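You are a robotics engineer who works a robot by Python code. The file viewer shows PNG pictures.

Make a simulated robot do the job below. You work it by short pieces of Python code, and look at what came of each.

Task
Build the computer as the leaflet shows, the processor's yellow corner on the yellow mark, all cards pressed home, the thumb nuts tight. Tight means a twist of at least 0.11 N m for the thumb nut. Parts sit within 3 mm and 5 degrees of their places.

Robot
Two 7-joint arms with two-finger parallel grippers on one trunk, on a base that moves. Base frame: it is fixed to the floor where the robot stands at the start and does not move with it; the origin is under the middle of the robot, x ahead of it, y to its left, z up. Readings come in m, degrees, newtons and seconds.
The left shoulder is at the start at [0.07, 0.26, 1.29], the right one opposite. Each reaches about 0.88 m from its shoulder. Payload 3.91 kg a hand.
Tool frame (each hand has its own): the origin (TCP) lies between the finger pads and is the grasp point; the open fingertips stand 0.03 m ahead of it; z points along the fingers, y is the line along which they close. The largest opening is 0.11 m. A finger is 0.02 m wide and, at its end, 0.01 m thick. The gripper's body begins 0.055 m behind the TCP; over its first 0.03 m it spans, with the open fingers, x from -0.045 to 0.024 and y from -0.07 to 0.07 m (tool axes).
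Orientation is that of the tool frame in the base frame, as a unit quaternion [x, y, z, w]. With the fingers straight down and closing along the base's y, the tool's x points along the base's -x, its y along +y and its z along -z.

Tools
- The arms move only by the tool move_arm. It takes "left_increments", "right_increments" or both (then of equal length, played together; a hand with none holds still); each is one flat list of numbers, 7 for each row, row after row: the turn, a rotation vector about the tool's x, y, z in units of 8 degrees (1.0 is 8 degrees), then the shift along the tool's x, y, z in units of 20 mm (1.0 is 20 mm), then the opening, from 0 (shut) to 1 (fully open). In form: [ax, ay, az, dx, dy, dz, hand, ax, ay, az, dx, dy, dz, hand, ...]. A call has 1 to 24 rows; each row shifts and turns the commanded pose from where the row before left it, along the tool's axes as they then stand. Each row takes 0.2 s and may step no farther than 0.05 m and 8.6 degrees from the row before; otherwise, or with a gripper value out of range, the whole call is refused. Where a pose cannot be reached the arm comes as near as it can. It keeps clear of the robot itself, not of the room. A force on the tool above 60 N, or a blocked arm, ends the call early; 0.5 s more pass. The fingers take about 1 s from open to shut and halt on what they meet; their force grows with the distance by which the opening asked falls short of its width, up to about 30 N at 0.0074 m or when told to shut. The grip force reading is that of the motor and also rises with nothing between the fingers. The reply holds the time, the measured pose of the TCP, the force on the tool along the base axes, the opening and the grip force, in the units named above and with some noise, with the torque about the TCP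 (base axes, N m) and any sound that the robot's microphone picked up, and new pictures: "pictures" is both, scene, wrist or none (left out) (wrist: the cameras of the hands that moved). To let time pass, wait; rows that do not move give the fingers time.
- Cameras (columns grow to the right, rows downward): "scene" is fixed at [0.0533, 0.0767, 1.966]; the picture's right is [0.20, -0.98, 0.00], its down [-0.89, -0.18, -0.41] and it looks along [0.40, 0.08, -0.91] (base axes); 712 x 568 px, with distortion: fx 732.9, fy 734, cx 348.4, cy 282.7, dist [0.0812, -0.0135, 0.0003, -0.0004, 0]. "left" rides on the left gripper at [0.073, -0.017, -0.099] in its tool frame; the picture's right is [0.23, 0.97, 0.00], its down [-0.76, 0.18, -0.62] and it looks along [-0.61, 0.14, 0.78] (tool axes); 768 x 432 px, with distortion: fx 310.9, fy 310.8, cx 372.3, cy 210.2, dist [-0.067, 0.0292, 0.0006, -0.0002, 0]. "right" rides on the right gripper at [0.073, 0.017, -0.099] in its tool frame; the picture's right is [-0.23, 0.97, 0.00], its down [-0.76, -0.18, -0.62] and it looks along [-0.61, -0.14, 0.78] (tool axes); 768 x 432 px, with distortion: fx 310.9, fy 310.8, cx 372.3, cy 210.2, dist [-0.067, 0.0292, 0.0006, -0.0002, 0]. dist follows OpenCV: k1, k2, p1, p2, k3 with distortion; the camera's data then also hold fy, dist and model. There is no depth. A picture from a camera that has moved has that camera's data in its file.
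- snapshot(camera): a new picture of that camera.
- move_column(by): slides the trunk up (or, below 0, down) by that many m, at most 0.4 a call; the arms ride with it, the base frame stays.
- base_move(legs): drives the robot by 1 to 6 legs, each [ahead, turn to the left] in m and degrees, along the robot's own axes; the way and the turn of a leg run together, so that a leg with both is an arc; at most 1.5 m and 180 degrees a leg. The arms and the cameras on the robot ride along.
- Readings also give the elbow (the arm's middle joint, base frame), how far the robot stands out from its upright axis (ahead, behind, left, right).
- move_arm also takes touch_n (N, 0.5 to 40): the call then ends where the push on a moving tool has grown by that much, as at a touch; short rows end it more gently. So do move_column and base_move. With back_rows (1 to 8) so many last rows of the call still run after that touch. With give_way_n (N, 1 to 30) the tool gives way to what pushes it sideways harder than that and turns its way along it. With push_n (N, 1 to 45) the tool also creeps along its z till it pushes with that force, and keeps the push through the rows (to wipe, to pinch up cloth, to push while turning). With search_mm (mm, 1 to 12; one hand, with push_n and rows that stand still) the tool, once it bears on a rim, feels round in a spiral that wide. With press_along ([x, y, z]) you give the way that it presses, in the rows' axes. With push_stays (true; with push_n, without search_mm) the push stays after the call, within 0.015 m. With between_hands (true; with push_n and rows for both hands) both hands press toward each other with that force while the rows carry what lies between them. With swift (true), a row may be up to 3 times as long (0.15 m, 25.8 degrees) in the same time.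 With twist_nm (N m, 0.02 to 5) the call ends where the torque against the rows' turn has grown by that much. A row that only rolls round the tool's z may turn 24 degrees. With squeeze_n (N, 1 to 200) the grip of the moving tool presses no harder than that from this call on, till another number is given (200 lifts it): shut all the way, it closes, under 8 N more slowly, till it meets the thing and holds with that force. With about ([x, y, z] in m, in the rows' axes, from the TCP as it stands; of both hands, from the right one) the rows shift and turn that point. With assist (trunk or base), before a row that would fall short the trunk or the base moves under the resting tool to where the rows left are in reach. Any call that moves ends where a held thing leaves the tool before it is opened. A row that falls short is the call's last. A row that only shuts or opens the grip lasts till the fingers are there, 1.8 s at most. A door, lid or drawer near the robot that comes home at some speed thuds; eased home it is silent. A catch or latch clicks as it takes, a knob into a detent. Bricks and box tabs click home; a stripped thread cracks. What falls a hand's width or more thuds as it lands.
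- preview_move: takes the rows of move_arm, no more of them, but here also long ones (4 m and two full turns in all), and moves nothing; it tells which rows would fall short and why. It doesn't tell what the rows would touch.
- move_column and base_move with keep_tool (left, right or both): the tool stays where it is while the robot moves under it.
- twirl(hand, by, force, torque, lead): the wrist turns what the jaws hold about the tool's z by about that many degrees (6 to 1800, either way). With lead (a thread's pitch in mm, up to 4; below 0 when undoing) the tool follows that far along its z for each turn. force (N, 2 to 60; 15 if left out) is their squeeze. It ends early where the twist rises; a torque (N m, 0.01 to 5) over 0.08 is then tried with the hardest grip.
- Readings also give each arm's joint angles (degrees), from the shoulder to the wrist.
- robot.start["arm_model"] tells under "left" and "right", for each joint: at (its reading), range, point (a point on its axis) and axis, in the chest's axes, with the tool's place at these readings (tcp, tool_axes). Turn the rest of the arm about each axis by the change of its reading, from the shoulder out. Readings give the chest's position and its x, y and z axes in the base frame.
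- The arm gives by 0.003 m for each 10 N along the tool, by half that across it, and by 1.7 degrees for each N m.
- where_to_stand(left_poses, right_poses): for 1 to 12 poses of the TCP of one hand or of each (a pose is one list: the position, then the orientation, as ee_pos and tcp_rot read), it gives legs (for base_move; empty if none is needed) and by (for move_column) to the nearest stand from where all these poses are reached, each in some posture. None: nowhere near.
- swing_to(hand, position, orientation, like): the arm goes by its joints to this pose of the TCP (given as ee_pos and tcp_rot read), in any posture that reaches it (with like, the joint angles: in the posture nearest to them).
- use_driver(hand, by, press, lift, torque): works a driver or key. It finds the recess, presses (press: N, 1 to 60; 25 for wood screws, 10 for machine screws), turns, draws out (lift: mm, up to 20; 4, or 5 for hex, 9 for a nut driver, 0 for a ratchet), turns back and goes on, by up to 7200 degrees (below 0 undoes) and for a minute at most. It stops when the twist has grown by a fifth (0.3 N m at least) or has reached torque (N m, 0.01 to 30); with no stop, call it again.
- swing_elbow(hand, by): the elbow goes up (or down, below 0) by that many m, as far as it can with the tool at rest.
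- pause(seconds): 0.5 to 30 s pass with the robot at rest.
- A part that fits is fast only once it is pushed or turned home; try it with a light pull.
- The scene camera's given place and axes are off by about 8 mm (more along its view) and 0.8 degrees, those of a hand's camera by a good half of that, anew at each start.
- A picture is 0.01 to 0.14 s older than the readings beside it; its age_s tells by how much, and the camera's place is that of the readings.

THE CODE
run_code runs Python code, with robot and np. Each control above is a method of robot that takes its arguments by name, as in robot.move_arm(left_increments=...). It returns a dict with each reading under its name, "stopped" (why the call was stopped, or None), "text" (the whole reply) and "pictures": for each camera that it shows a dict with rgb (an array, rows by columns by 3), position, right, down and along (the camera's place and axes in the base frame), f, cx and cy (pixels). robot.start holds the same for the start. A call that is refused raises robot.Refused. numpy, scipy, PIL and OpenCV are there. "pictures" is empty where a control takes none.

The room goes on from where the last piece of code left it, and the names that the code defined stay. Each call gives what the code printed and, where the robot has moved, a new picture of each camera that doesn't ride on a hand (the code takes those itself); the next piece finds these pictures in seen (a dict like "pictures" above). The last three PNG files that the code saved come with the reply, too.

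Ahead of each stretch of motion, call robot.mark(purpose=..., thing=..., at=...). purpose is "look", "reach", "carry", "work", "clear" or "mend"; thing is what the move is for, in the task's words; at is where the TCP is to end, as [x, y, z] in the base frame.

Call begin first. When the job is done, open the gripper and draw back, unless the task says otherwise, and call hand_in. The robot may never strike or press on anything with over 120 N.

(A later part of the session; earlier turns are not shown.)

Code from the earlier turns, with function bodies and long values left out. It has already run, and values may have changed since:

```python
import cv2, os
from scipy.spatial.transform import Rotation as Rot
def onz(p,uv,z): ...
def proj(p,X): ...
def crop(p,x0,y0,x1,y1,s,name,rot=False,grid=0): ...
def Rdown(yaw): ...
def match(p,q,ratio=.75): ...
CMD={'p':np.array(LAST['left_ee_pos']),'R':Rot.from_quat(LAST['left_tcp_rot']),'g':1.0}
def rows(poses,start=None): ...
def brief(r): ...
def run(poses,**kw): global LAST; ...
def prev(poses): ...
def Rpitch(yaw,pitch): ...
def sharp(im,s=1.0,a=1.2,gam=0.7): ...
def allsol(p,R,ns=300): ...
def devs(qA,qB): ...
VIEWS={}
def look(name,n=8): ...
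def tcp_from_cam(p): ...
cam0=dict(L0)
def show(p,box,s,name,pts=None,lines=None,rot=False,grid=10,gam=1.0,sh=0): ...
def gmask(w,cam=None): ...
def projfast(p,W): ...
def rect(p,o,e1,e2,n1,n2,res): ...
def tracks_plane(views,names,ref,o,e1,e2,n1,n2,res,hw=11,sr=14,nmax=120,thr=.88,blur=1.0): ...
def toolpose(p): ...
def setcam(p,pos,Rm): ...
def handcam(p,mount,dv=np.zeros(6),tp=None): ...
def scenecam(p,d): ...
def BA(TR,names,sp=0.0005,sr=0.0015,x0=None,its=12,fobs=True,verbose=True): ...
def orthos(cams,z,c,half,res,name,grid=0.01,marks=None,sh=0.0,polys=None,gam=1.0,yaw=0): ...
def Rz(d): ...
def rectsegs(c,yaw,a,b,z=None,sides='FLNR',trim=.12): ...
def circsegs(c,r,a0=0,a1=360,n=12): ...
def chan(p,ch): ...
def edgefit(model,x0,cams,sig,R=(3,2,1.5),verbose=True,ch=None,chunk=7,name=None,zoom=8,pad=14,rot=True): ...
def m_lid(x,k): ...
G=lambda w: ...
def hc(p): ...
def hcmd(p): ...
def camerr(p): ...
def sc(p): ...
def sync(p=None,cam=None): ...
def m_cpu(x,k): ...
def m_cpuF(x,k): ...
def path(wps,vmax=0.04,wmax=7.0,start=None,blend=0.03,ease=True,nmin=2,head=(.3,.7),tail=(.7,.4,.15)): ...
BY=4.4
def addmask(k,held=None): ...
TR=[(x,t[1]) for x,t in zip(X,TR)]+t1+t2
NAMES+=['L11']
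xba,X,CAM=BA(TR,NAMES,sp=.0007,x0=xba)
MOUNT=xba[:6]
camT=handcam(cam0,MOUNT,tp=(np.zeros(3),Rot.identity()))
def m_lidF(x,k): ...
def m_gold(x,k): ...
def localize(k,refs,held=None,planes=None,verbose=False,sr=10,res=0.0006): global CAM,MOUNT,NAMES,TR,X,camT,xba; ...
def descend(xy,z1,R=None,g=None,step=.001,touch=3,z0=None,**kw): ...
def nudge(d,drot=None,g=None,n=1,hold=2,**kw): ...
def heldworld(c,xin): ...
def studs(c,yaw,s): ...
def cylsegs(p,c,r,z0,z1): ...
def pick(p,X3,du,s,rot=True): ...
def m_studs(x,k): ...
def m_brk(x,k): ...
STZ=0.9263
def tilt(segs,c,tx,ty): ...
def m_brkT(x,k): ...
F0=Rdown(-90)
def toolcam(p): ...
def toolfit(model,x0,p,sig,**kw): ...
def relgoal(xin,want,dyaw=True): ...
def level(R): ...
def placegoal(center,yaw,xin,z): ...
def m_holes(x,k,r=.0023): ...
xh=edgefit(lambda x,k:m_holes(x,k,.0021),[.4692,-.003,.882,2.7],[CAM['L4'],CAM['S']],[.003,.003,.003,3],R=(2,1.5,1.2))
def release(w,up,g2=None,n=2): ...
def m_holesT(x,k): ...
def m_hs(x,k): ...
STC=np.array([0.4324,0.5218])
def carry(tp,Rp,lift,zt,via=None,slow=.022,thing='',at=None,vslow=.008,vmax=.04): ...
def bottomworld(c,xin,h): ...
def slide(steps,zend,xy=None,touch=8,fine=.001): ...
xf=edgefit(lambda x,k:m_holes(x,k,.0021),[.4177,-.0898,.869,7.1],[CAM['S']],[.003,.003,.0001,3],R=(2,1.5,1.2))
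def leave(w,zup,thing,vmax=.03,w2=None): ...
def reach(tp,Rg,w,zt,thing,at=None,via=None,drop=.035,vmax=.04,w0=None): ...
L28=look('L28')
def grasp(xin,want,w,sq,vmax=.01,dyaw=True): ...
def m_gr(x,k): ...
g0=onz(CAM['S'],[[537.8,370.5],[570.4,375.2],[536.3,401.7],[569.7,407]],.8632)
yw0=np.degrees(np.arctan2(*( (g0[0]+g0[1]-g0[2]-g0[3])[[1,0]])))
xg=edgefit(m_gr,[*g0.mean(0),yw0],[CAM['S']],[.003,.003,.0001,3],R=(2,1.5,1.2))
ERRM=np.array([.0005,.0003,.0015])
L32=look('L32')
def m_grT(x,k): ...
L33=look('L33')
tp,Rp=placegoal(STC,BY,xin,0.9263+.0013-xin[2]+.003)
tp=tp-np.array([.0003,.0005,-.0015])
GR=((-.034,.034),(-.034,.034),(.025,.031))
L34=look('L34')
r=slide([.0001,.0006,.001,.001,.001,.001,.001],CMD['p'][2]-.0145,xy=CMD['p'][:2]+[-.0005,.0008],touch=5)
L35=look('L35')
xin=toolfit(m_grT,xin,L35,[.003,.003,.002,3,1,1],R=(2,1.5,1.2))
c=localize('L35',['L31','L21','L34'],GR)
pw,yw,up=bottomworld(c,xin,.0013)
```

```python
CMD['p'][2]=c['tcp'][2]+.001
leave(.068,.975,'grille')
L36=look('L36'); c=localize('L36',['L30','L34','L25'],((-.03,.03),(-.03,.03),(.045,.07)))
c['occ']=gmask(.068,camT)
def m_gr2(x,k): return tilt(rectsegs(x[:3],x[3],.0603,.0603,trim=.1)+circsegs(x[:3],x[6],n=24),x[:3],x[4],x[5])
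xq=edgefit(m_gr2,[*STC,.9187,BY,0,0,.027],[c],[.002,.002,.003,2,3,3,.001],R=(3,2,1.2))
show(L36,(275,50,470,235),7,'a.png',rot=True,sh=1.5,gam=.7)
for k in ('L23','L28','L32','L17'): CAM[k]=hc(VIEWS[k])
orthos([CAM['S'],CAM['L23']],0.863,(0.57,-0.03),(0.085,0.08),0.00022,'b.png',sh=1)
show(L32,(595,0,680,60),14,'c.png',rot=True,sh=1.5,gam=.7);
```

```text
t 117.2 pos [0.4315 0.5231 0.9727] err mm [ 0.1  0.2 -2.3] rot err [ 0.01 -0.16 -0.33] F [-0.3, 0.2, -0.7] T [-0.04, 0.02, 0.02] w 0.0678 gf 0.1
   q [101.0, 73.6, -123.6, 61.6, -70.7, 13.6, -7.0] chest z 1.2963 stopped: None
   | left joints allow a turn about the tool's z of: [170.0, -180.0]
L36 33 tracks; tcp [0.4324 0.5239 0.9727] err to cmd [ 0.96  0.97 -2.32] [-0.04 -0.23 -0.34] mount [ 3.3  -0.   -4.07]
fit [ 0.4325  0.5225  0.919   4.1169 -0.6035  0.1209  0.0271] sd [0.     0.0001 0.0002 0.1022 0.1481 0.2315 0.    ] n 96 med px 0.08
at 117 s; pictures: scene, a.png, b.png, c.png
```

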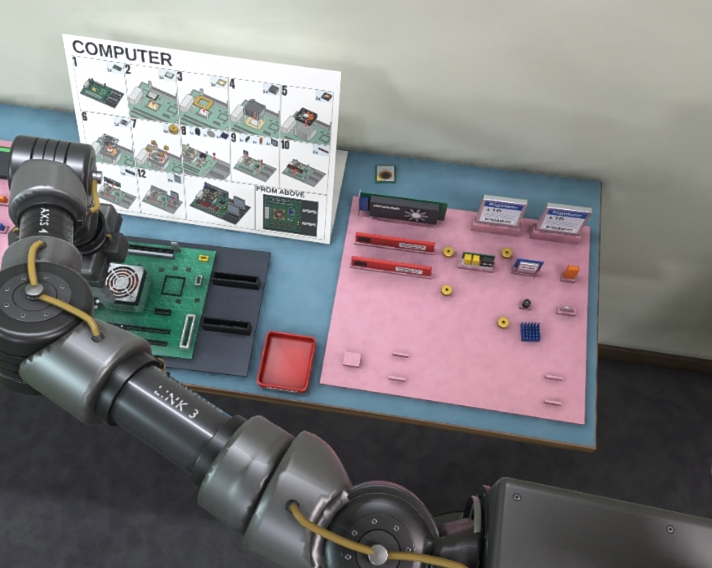

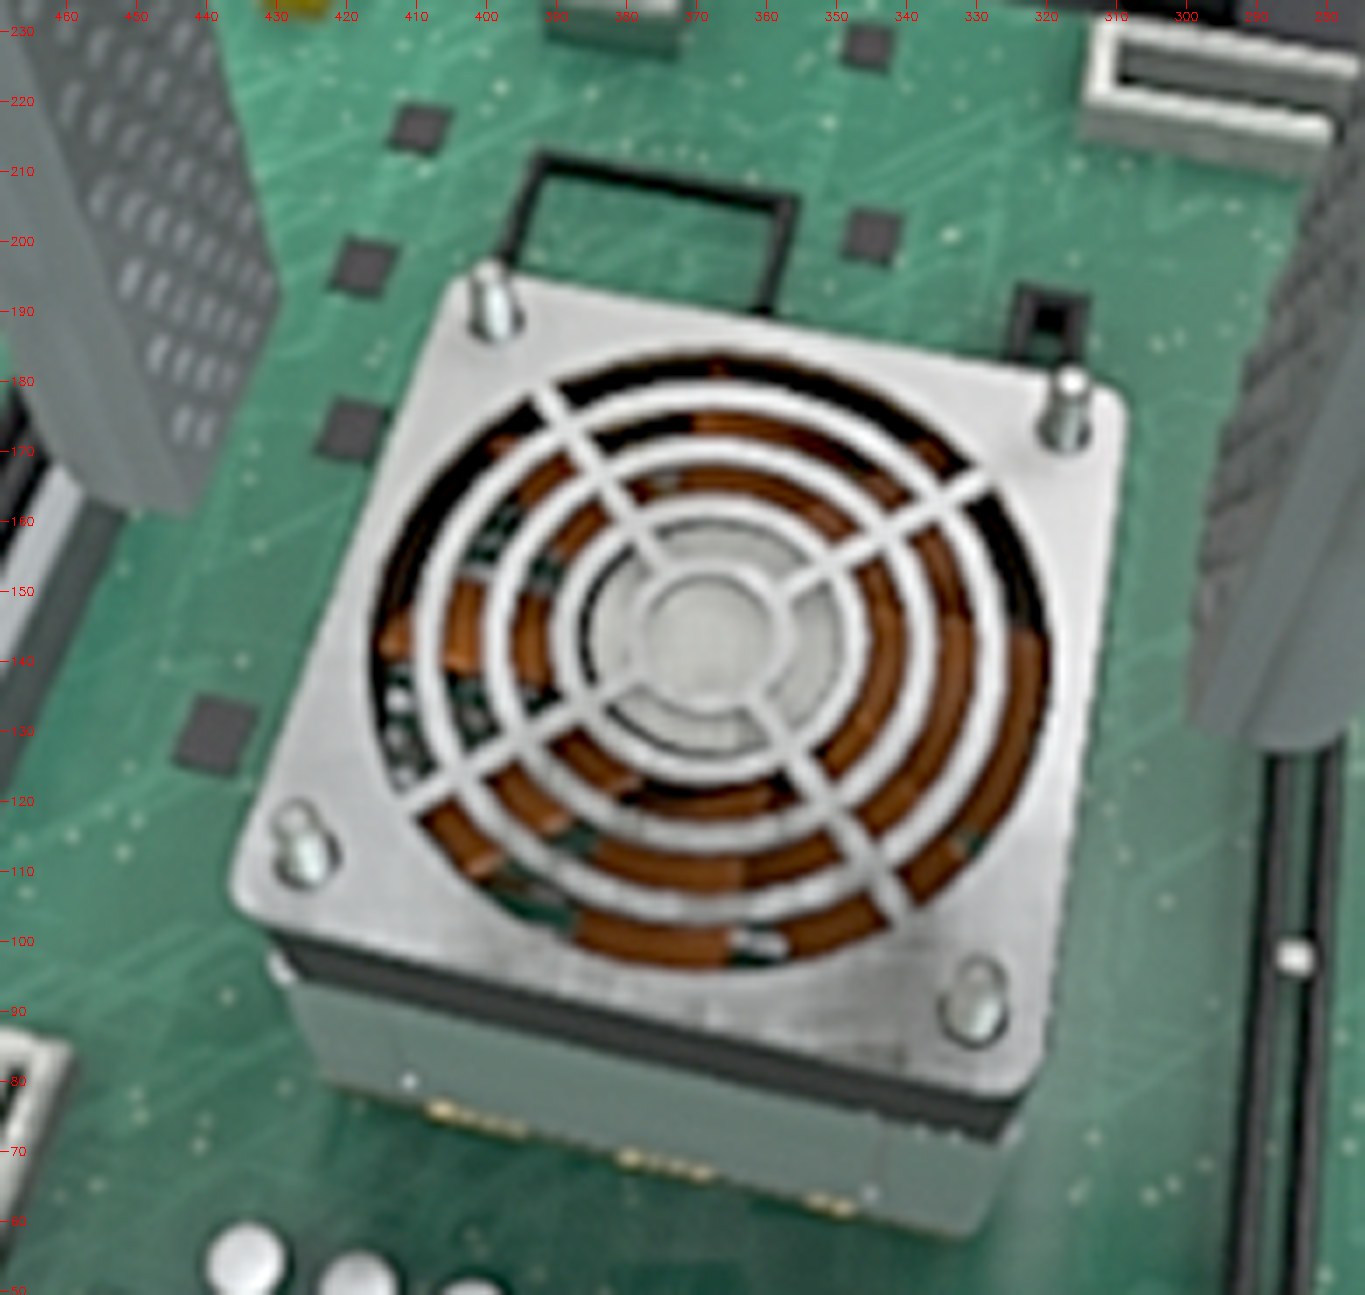

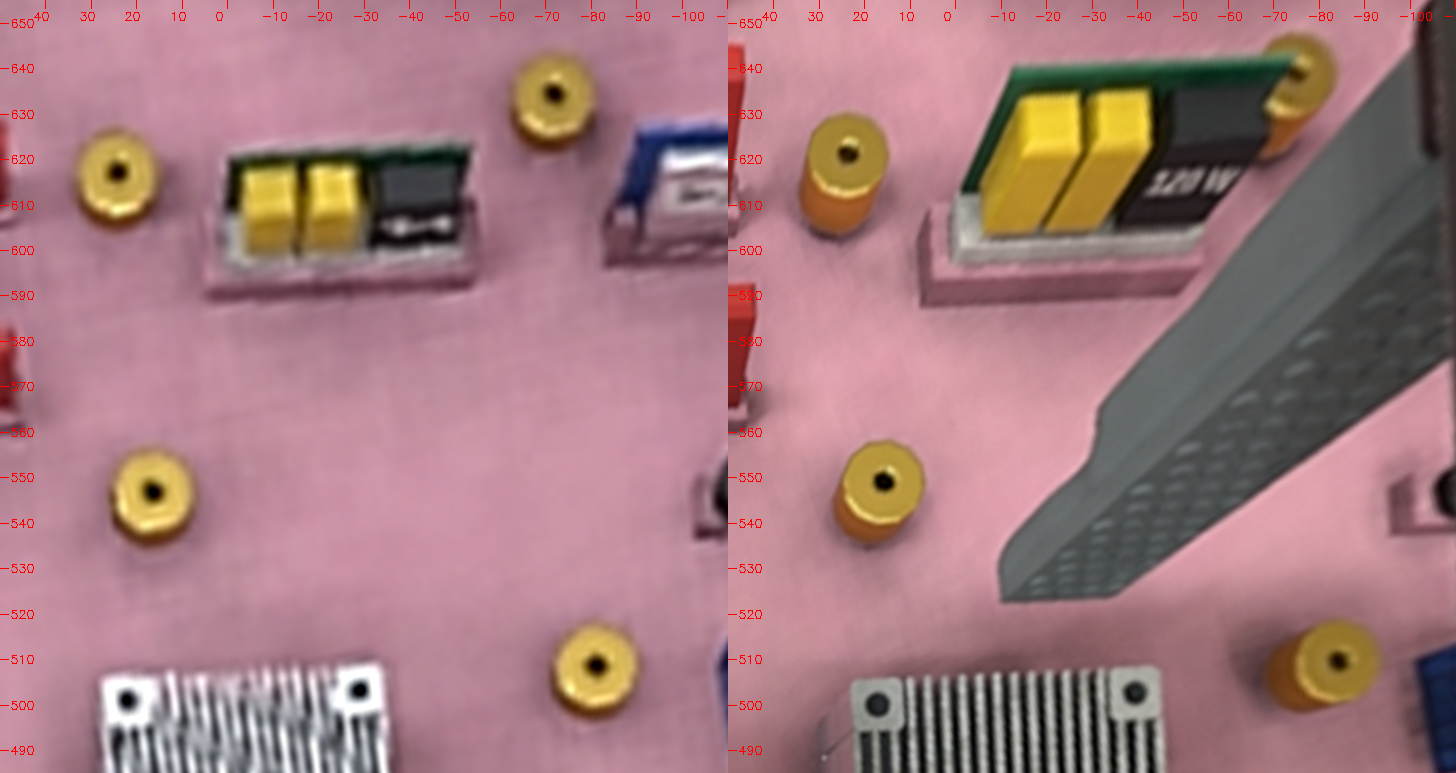

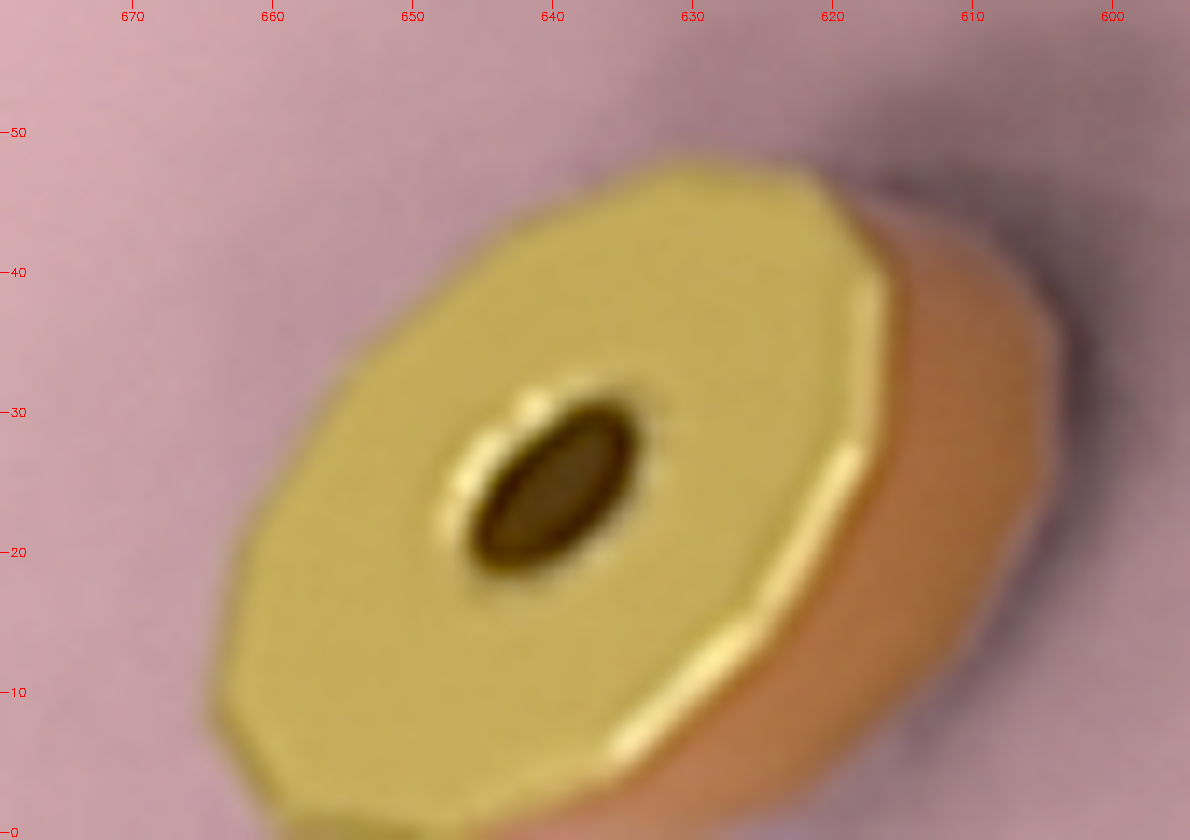

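```python
def m_nuthole(x,k): return circsegs(x[:3],.002,n=6)
NUTS=[]
for g,ks in [((.546,.0163),['S','L4','L23','L1']),((.508,-.081),['S','L23','L28']),((.616,.024),['S','L4','L23','L1']),((.633,-.072),['S','L1'])]:
    x=edgefit(m_nuthole,[*g,.866],[CAM[k] for k in ks],[.003,.003,.003],R=(2.5,1.5,1.2)); NUTS.append(x)
def m_nut(p,x,r=.0089,h=None,rh=.002):
    d=p['position'][:2]-np.array(x[:2]); a=np.degrees(np.arctan2(d[1],d[0]))
    o=circsegs(x[:3],rh,n=6)+circsegs(x[:3],r,a+100,a+260,n=8)
    if h: o+=circsegs([x[0],x[1],x[2]-h],r,a-60,a+60,n=6)
    return o
ks=['L23','L4']
x=edgefit(lambda x,k:m_nut(CAM[ks[k]],x,x[3],x[4],x[5]),[*NUTS[0],.009,.011,.002],[CAM[k] for k in ks],[.002,.002,.002,.001,.003,.0005],name='a.png',zoom=10)
ks=['L23','L28']
x=edgefit(lambda x,k:m_nut(CAM[ks[k]],x,x[3],x[4],x[5]),[*NUTS[1],.009,.011,.002],[CAM[k] for k in ks],[.002,.002,.002,.001,.003,.0005],name='b.png',zoom=10)
for s in studs(STC,BY,.05): print(s)
```

```text
fit [0.5451 0.0179 0.8695] sd [0.0004 0.0003 0.0007] n 24 med px 0.25
fit [ 0.5086 -0.0817  0.8663] sd [0.0003 0.0003 0.0004] n 18 med px 0.53
fit [0.6141 0.0255 0.8699] sd [0.0005 0.0002 0.0005] n 24 med px 0.24
fit [ 0.6326 -0.0715  0.8664] sd [0.0007 0.0006 0.0013] n 12 med px 0.05
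fit [0.546  0.0175 0.8682 0.0089 0.0083 0.0021] sd [0.0003 0.0002 0.0005 0.0001 0.0004 0.0001] n 40 med px 0.21
fit [ 0.5092 -0.0822  0.8656  0.009   0.0083  0.0021] sd [0.0002 0.0002 0.0003 0.0001 0.0003 0.0001] n 40 med px 0.22
[0.4554 0.5486]
[0.4056 0.5448]
[0.4592 0.4988]
[0.4094 0.495 ]
at 117 s; pictures: a.png, b.png
```

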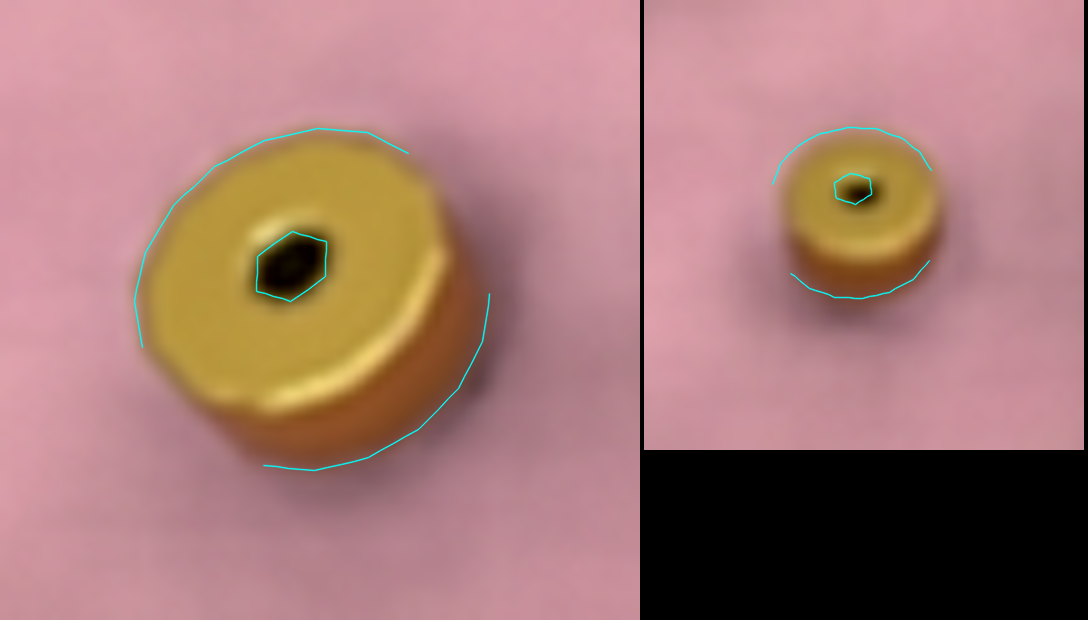

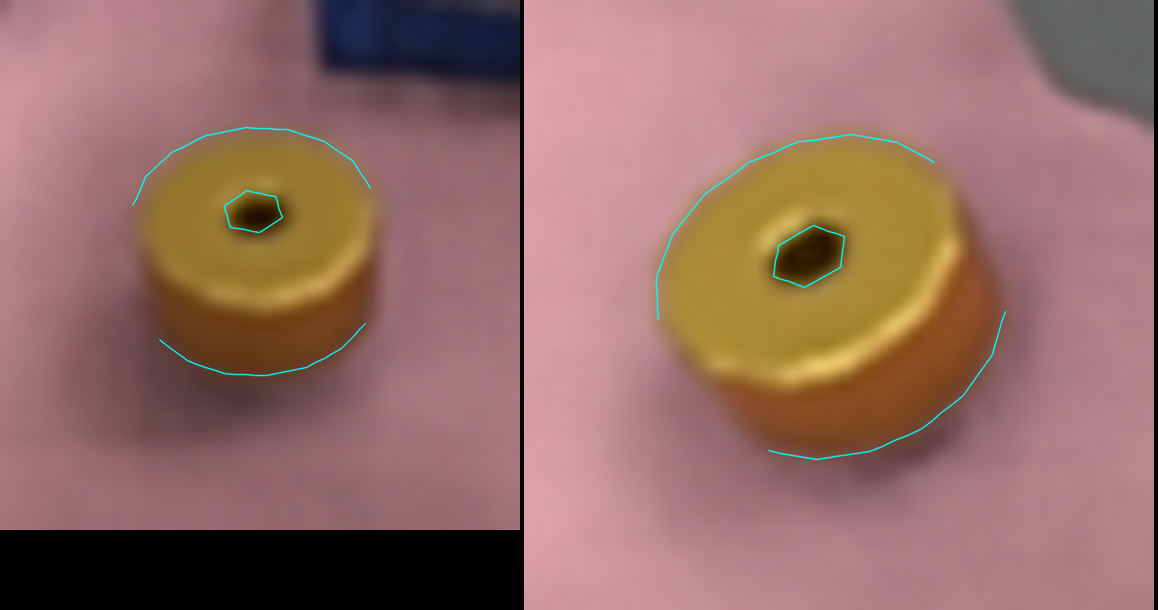

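```python
ERRM=np.array([.001,0,.001])
tp=np.array([.546,.0172,.908])-ERRM
r=reach(tp,Rdown(-90+BY),.032,.98,'thumb nut',at=[.546,.0172,.89])
L37=look('L37'); camerr(L37); addmask('L37')
cT=toolcam(L37)
xin=toolfit(lambda x,k:m_nut(cT,x,.0089),[0,0,-.042],L37,[.003,.003,.002],R=(4,2,1.2),name='b.png',zoom=12)
CAM['L37']=hc(L37); ks=['L37','L23','L4','S']
x=edgefit(lambda x,k:m_nut(CAM[ks[k]],x,x[3],x[4] if k<3 else None,x[5]),[*NUTS[0][:2],.867,.009,.0083,.002],[CAM[k] for k in ks],[.002,.002,.002,.001,.003,.0005],name='c.png',zoom=8)
crop(L37,100,0,668,300,2.5,'a.png',rot=True)
```

```text
16 rows: every row is in reach
t 120.8 pos [0.5437 0.015  0.9081] err mm [-1.3 -2.2  1.1] rot err [-0.25  0.07 -0.27] F [1.1, 0.0, 0.1] T [-0.03, 0.0, -0.05] w 0.0318 gf 0.1
   q [87.4, 27.3, -111.2, 96.8, -67.9, -4.7, 72.4] chest z 1.2898 stopped: None
   | left joints allow a turn about the tool's z of: [250.0, -100.0]
cam-derived tcp err mm [-1.92 -0.14 -0.04] rot [-0.08  0.11 -0.3 ]
fit [ 0.0019  0.0001 -0.0393] sd [0.0002 0.0007 0.0012] n 14 med px 0.11
fit [0.5451 0.0169 0.8669 0.009  0.0083 0.0021] sd [0.0001 0.0001 0.0003 0.0001 0.0004 0.0001] n 68 med px 0.20
at 121 s; pictures: scene, b.png, c.png, a.png
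```

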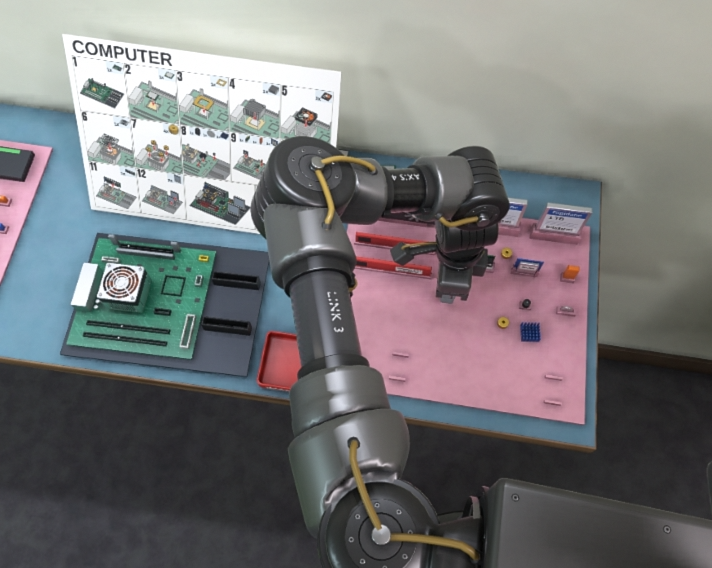

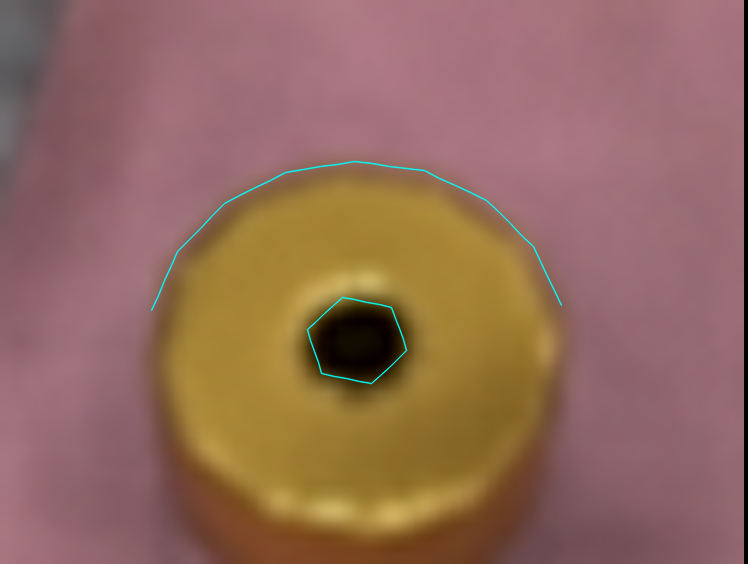

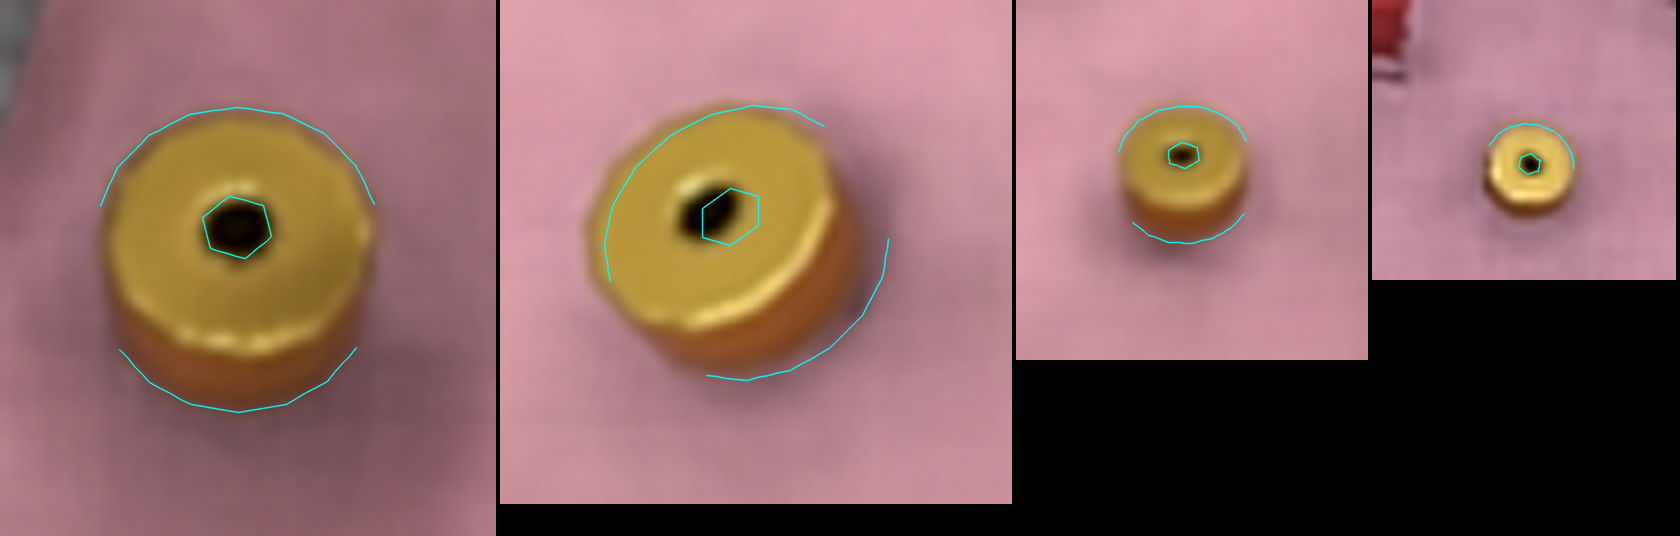

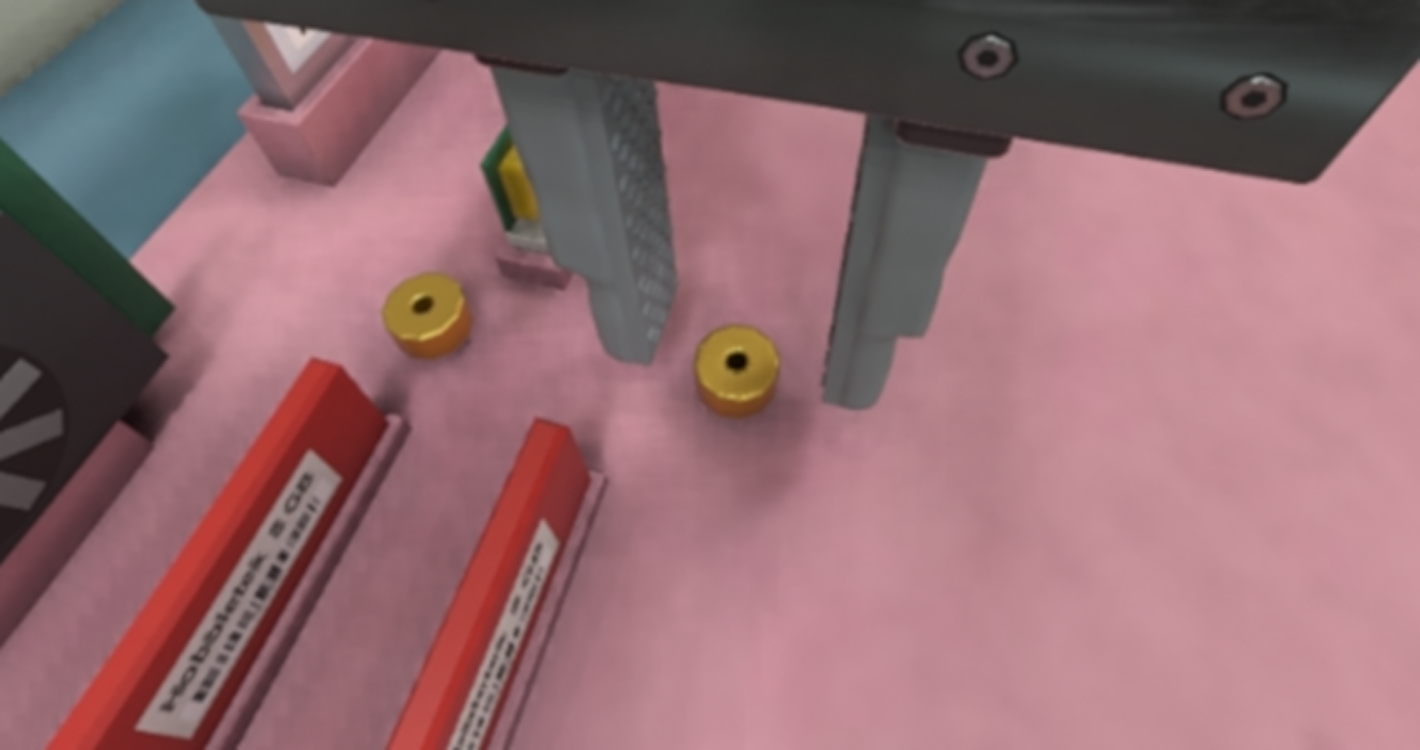

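```python
def holeobs(p,X0,r=.0021,R=(4,2.5,1.5)):
    u=proj(p,X0)
    if not(6<u[0]<p['rgb'].shape[1]-6 and 6<u[1]<p['rgb'].shape[0]-6): return None
    q=dict(p); q.pop('occ',None)
    # start at the darkest blob near the guess
    g=cv2.GaussianBlur(p['rgb'].astype(np.float32).sum(2),(0,0),1.2 if p['cam']=='left' else .7); x0,y0=int(round(u[0])),int(round(u[1])); s=g[y0-4:y0+5,x0-4:x0+5]
    i,j=np.unravel_index(s.argmin(),s.shape); X1=onz(p,[x0-4+j,y0-4+i],X0[2])
    x=edgefit(lambda x,k:circsegs([x[0],x[1],X0[2]],x[2],n=8),[X1[0],X1[1],r],[q],[.002,.002,.0003],R=(2,1.5,1.2),verbose=False)
    return proj(p,[x[0],x[1],X0[2]])
new=[]
def addpt(X0,ks,**kw):
    X0=np.array(X0,float); tr={}
    for k in ks:
        u=holeobs(CAM[k],X0,**kw)
        if u is not None: tr[k]=u
    new.append((X0,tr)); return len(new)-1
for k in ('L23','L28','L32','L17','L37'): CAM[k]=hc(VIEWS[k])
addpt([.5455,.0171,.8668],['S','L4','L23','L1','L37','L0'])
addpt([.5088,-.0818,.8665],['S','L23','L28','L32'])
addpt([.6148,.0253,.8668],['S','L4','L23','L1','L37','L0'])
addpt([.6326,-.0715,.8665],['S','L1'])
for h in studs(xh,xh[3],.05): addpt([*h,xh[2]],['S','L4','L23'])
for i,h in enumerate(studs(xf,xf[3],.05)): addpt([*h,.8695],['S','L28']+[['L4','L23'],['L4'],[],[]][i])
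for i,h in enumerate(studs(xg,xg[3],.05)): addpt([*h,.8632],['S','L32']+(['L28'] if i<2 else []))
TR=[(x,t[1]) for x,t in zip(X,TR)]+new; NAMES+=['L23','L28','L32','L37']
def runBA(its=10):
    global xba,X,CAM,MOUNT,camT
    xba,X,C=BA(TR,NAMES,sp=.0006,x0=xba,verbose=False,its=its); CAM.update(C); MOUNT=xba[:6]; camT=handcam(cam0,MOUNT,tp=(np.zeros(3),Rot.identity()))
runBA(12)
for x,t in zip(X[-len(new):],new): print(x,{k:float(np.linalg.norm(proj(CAM[k],x)-u).round(2)) for k,u in t[1].items()})
NUTS=X[-len(new):][:4].copy()
c=CAM['L37']; print(c['tcp'],(c['Rt']*F0.inv()).inv().apply(NUTS[0]-c['tcp']),MOUNT)
```

```text
[0.5454 0.017  0.8675] {'S': 0.22, 'L4': 0.18, 'L23': 0.16, 'L1': 0.05, 'L37': 0.07}
[ 0.5075 -0.0807  0.867 ] {'S': 0.23, 'L23': 0.06, 'L28': 0.13, 'L32': 0.03}
[0.6152 0.0248 0.8675] {'S': 0.14, 'L4': 0.24, 'L23': 0.05, 'L1': 0.02, 'L37': 0.03, 'L0': 0.07}
[ 0.6325 -0.0712  0.8672] {'S': 0.03, 'L1': 0.02}
[0.4933 0.023  0.8824] {'S': 0.1, 'L4': 0.08, 'L23': 0.05}
[0.4434 0.0207 0.8825] {'S': 5.6, 'L4': 0.02, 'L23': 0.01}
[ 0.4958 -0.0273  0.882 ] {'S': 4.77, 'L4': 5.75, 'L23': 0.0}
[ 0.4457 -0.0296  0.882 ] {'S': 6.49, 'L4': 6.13, 'L23': 0.0}
[ 0.4397 -0.0621  0.869 ] {'S': 0.18, 'L28': 0.04, 'L4': 6.49, 'L23': 0.02}
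[ 0.3897 -0.0704  0.8634] {'S': 1.8, 'L28': 0.0, 'L4': 1.05}
[ 0.4462 -0.1129  0.8678] {'S': 0.6, 'L28': 0.01}
[ 0.3958 -0.1174  0.8703] {'S': 0.03, 'L28': 0.01}
[ 0.4374 -0.1428  0.8647] {'S': 0.12, 'L32': 0.06, 'L28': 0.06}
[ 0.3878 -0.1455  0.8641] {'S': 0.04, 'L32': 0.08, 'L28': 0.42}
[ 0.44   -0.1929  0.8644] {'S': 0.01, 'L32': 0.0}
[ 0.3901 -0.1954  0.8642] {'S': 0.13, 'L32': 0.03}
[0.5435 0.0169 0.907 ] [ 0.002   0.     -0.0395] [ 0.0033  0.0001 -0.0041 -0.0049 -0.0036 -0.0027]
at 121 s; pictures: none, as the robot has not moved
```

```python
r=grasp(np.array([.002,0,-.0395,0]),[0,0,-.0232],.027,20,vmax=.006,dyaw=False)
L38=look('L38'); addmask('L38'); cT=toolcam(L38)
xin=toolfit(lambda x,k:m_nut(cT,x,.0089)[:6],[0,0,-.0232],L38,[.003,.003,.00001],R=(4,2,1.2))
q=dict(cT); q.pop('occ'); xin=edgefit(lambda x,k:circsegs(x[:3],.0021,n=8),[0,0,-.0232],[q],[.003,.003,.00001],R=(3,2,1.2),name='b.png',zoom=14,pad=25)
camerr(L38)
```

```text
t 123.5 pos [0.5478 0.0164 0.8928] err mm [ 0.8 -1.   2.1] rot err [-0.17  0.16 -0.27] F [0.1, 1.0, 0.9] T [-0.02, 0.01, -0.01] w 0.017 gf 17.5
   q [85.8, 26.7, -111.6, 94.5, -66.8, -5.4, 70.8] chest z 1.2898 stopped: None
   | left joints allow a turn about the tool's z of: [250.0, -100.0]
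fit [-0.0001  0.0007 -0.0232] sd [0.0001 0.0001 0.    ] n 6 med px 0.31
fit [-0.0001  0.0007 -0.0232] sd [0.0001 0.0001 0.    ] n 8 med px 0.19
cam-derived tcp err mm [ 0.05 -0.62  1.87] rot [-0.12  0.19 -0.22]
at 124 s; pictures: scene, b.png
```

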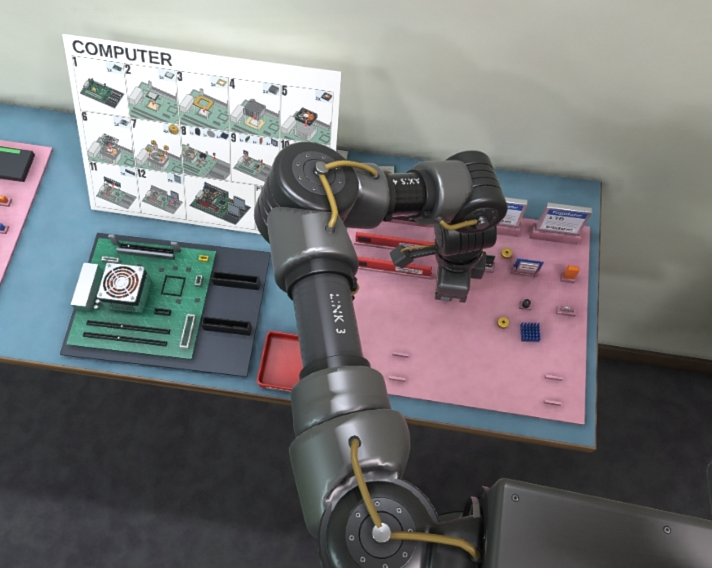

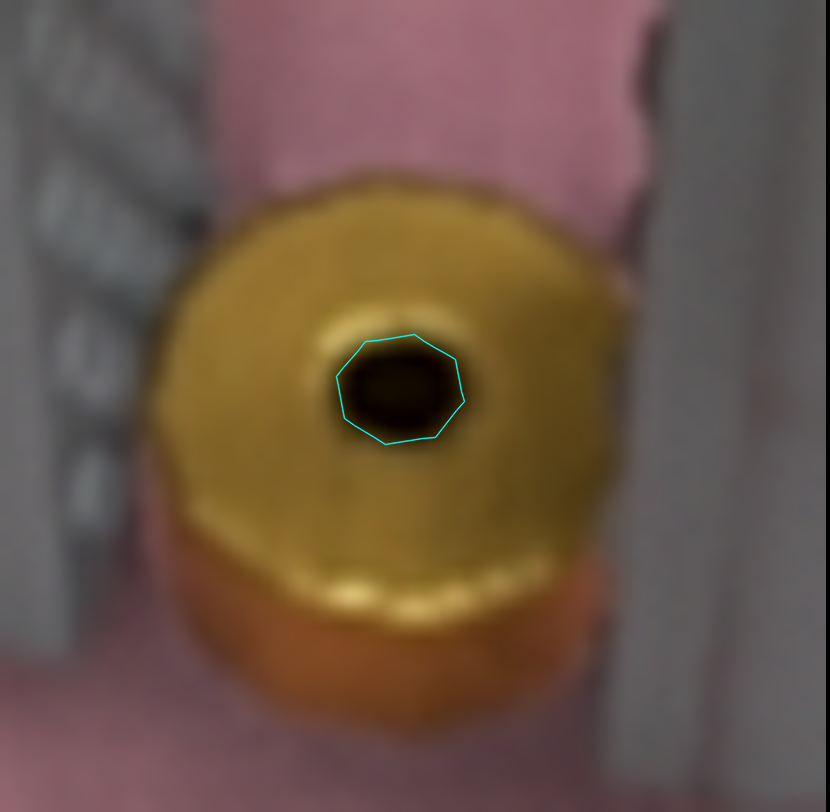

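```python
NUTH=((-.012,.012),(-.012,.012),(.02,.038))
def MP(x,y,z=0.868): return [(np.array([x-.1,y-.1,z]),0.25,0.22)]
c=localize('L38',['L37'],NUTH,planes=MP(.546,.017),res=.0005,sr=12)
zin=NUTS[0][2]-c['tcp'][2]
def nutin(p,z,g=(0,0),name=None):
    q=toolcam(p); q.pop('occ',None)
    return np.r_[edgefit(lambda x,k:circsegs(x[:3],.0021,n=8),[g[0],g[1],z],[q],[.003,.003,.00001],R=(3,2,1.2),name=name,zoom=14,pad=25),0]
xin=nutin(L38,zin); print('by map',(c['Rt']*F0.inv()).inv().apply(NUTS[0]-c['tcp']))
```

```text
L38 46 tracks; tcp [0.5465 0.0171 0.8923] err to cmd [-0.48 -0.25  1.62] [-0.11  0.18 -0.22] mount [ 3.32  0.05 -4.09]
fit [ 0.0001 -0.0003 -0.0248] sd [0.0001 0.0001 0.    ] n 8 med px 0.18
by map [-0.0011  0.0001 -0.0248]
at 124 s; pictures: none, as the robot has not moved
```

```python
ST=studs(STC,BY,.05)
xin=np.array([0,-.0001,-.0248,0]); NH=.0128
def tostud(st,xin):
    tp,Rp=placegoal(st,BY,xin,STZ+NH-xin[2]+.003); tp=tp-np.array([.0006,0,-.0016])
    p0=CMD['p']
    return carry(tp,Rp,.055,0.99,via=[((p0[0]-.015,p0[1]+.1,0.98),None,0)],thing='thumb nut',at=[st[0],st[1],0.957])
r=tostud(ST[3],xin)
L39=look('L39'); c=localize('L39',['L36','L34','L26'],((-.03,.05),(-.03,.06),(.02,.06)))
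x2=nutin(L39,xin[2]); pw,yw,up=bottomworld(c,x2,NH); print(pw,'off mm',(pw[:2]-ST[3])*1000)
show(L39,(285,30,490,235),6,'a.png',rot=True,sh=1.5,gam=.7,pts=proj(c,[np.r_[s,STZ] for s in ST]));
```

```text
21 rows: every row is in reach
t 128.0 pos [0.4085 0.4957 0.9677] err mm [-0.3  0.6 -0.8] rot err [-0.24 -0.09 -0.35] F [-0.6, -0.8, -0.4] T [-0.02, -0.02, 0.01] w 0.017 gf 17.1
   q [105.8, 79.6, -123.6, 74.9, -73.2, 7.6, -1.0] chest z 1.2887 stopped: None
   | left joints allow a turn about the tool's z of: [170.0, -170.0]
L39 15 tracks; tcp [0.4087 0.4954 0.9668] err to cmd [-0.04  0.37 -1.68] [-0.05  0.05 -0.36] mount [ 3.32  0.05 -4.13]
fit [-0.     -0.0002 -0.0248] sd [0.0001 0.0001 0.    ] n 8 med px 0.40
[0.4087 0.4952 0.9292] off mm [-0.7168  0.2594]
at 128 s; pictures: scene, a.png
```

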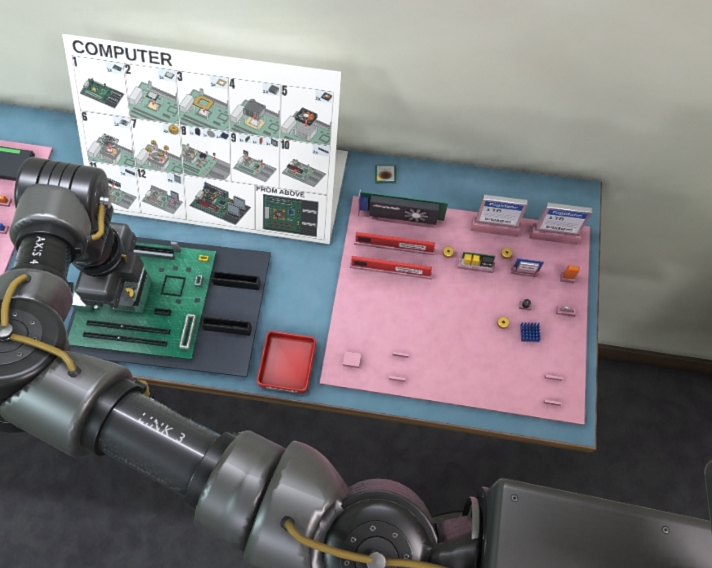

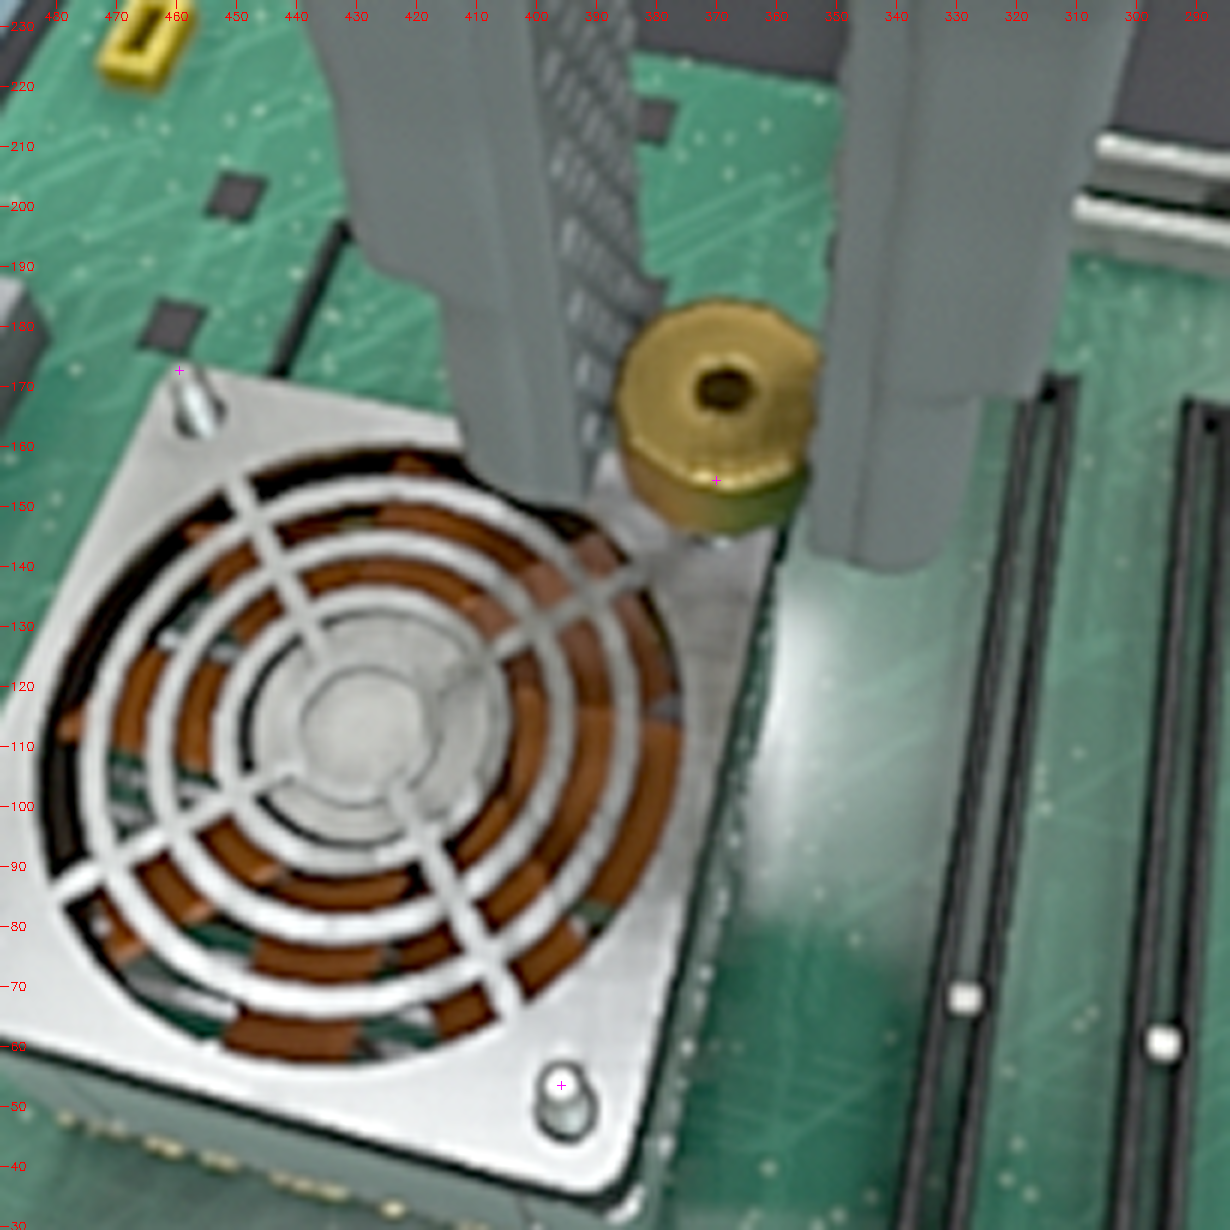

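```python
r=slide([.0002,.0007,.0008,.0008],CMD['p'][2]-.011,xy=CMD['p'][:2]+[.0005,-.0002],touch=4,fine=.0007)
L40=look('L40'); c=localize('L40',['L39','L34'],((-.013,.013),(-.013,.013),(.02,.038)))
x2=nutin(L40,xin[2]); pw,yw,up=bottomworld(c,x2,NH); print(pw,'off mm',(pw[:2]-ST[3])*1000)
show(L40,(325,110,430,205),11,'a.png',rot=True,sh=1.5,gam=.7);
```

```text
16 rows
t 131.1 pos [0.4105 0.4942 0.9602] err mm [ 1.2 -0.7  2.6] rot err [-0.16 -0.01 -0.27] F [0.1, -0.7, 0.4] T [0.05, 0.05, -0.01] w 0.0166 gf 16.9
   q [104.1, 79.2, -123.7, 74.6, -71.5, 8.0, -0.6] chest z 1.2887 stopped: stopped in row 13 (left hand): the force on the tool changed by as much as was asked; the commanded pose now lies on the row's line, as far along as the tool got
   | left joints allow a turn about the tool's z of: [170.0, -170.0]
   | stopped in row 13 (left hand): the force on the tool changed by as much as was asked; the commanded pose now lies on the row's line, as far along as the tool got
L40 21 tracks; tcp [0.4093 0.4953 0.9587] err to cmd [-0.01  0.44 -1.51] [-0.23  0.05 -0.31] mount [ 3.33  0.05 -4.13]
fit [ 0.0002 -0.     -0.0248] sd [0.0001 0.0001 0.    ] n 8 med px 0.34
[0.4094 0.4951 0.9211] off mm [0.0452 0.1776]
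at 131 s; pictures: scene, a.png
```

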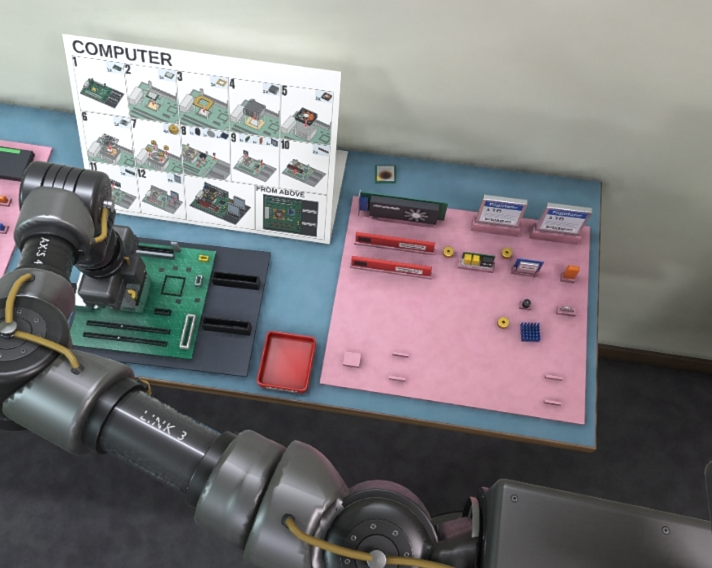

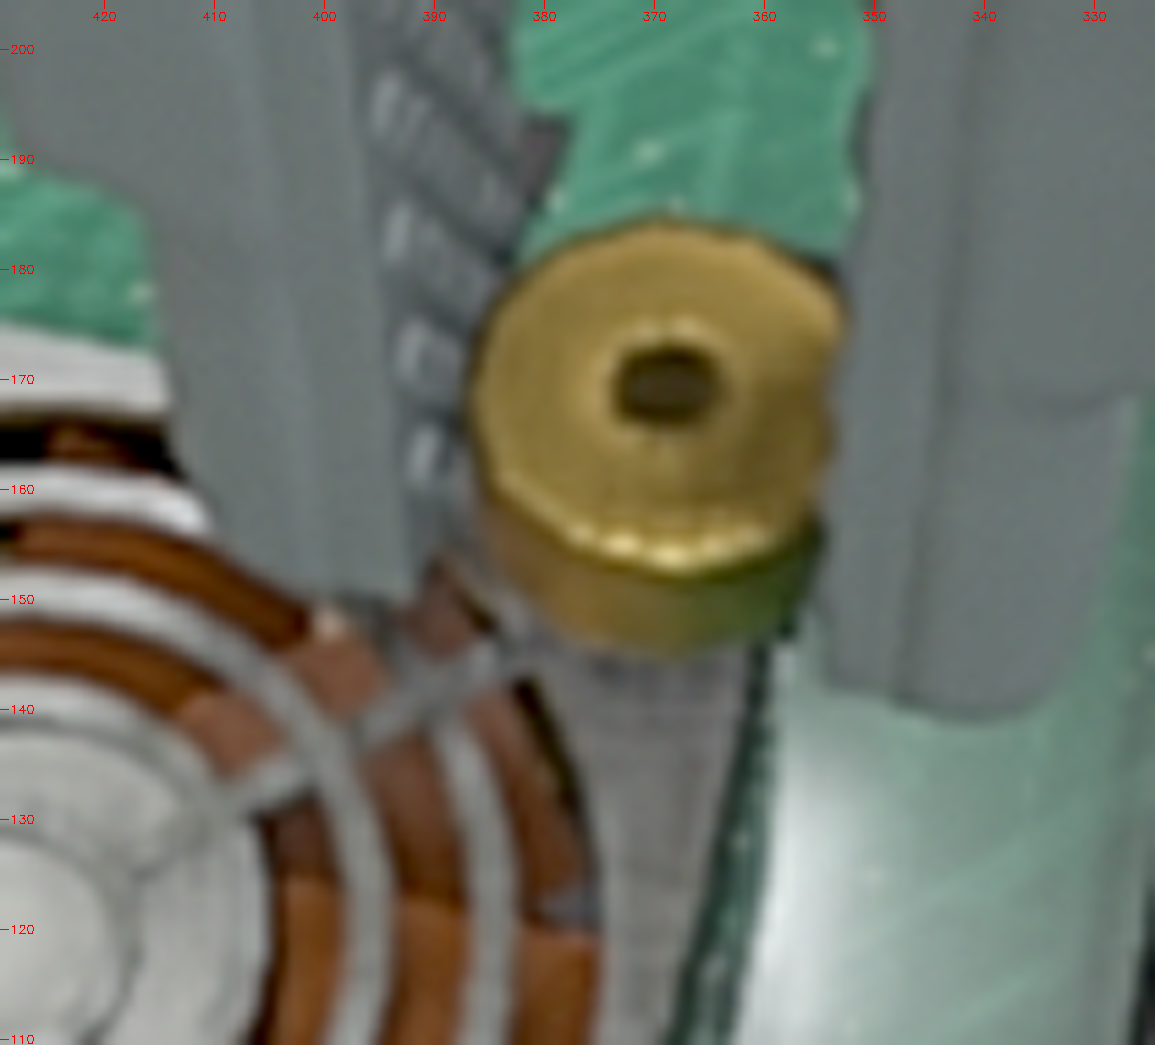

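```python
CMD['p'][2]=c['tcp'][2]+.0015
robot.mark(purpose='work',thing='thumb nut',at=[float(ST[3][0]),float(ST[3][1]),0.956])
r=robot.twirl(hand='left',by=720,force=15,torque=0.16,lead=0.7); LAST=r; print(r['text'])
```

```text
time_s: 174.6
left_ee_pos: [0.4106, 0.4943, 0.9566]
left_tcp_rot: [0.686, 0.727, 0.003, 0.003]
left_wrist_force: [-0.5, -1.0, 0.6]
left_mean force: [-0.14, 0.09, -0.05]
left_torque: [0.0, -0.01, -0.01]
left_gripper_width: 0.0269
left_grasp_force: 0.0
left_joint angles: [58.0, 79.5, -62.4, 70.7, -84.1, -3.8, -7.8]
left_elbow: [0.1842, 0.4252, 1.2504]
right_ee_pos: [0.4417, -0.6745, 1.1006]
right_tcp_rot: [-0.007, 1.0, 0.001, 0.0]
right_wrist_force: [-0.4, -0.2, -0.6]
right_mean force: [0.11, -0.04, 0.01]
right_torque: [-0.01, 0.02, -0.02]
right_gripper_width: 0.1101
right_grasp_force: 0.0
right_joint angles: [-28.6, 124.8, 14.9, 120.0, -59.2, 17.2, 138.1]
right_elbow: [0.2458, -0.7671, 1.4695]
trunk travel left (down, up): [-0.798, 0.142]
robot x, y, heading: [0.0344, -0.2042, 0.6]
stands out: [0.455, 0.284, 0.793, 0.65]
chest position: [0.0353, -0.2036, 1.2887]
chest axes: [[0.9999, 0.0124, -0.0001], [-0.0124, 0.9999, -0.0001], [0.0001, 0.0001, 1.0]]
fingers rolled: 720.0
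strokes: 6
at 175 s; pictures: scene
```

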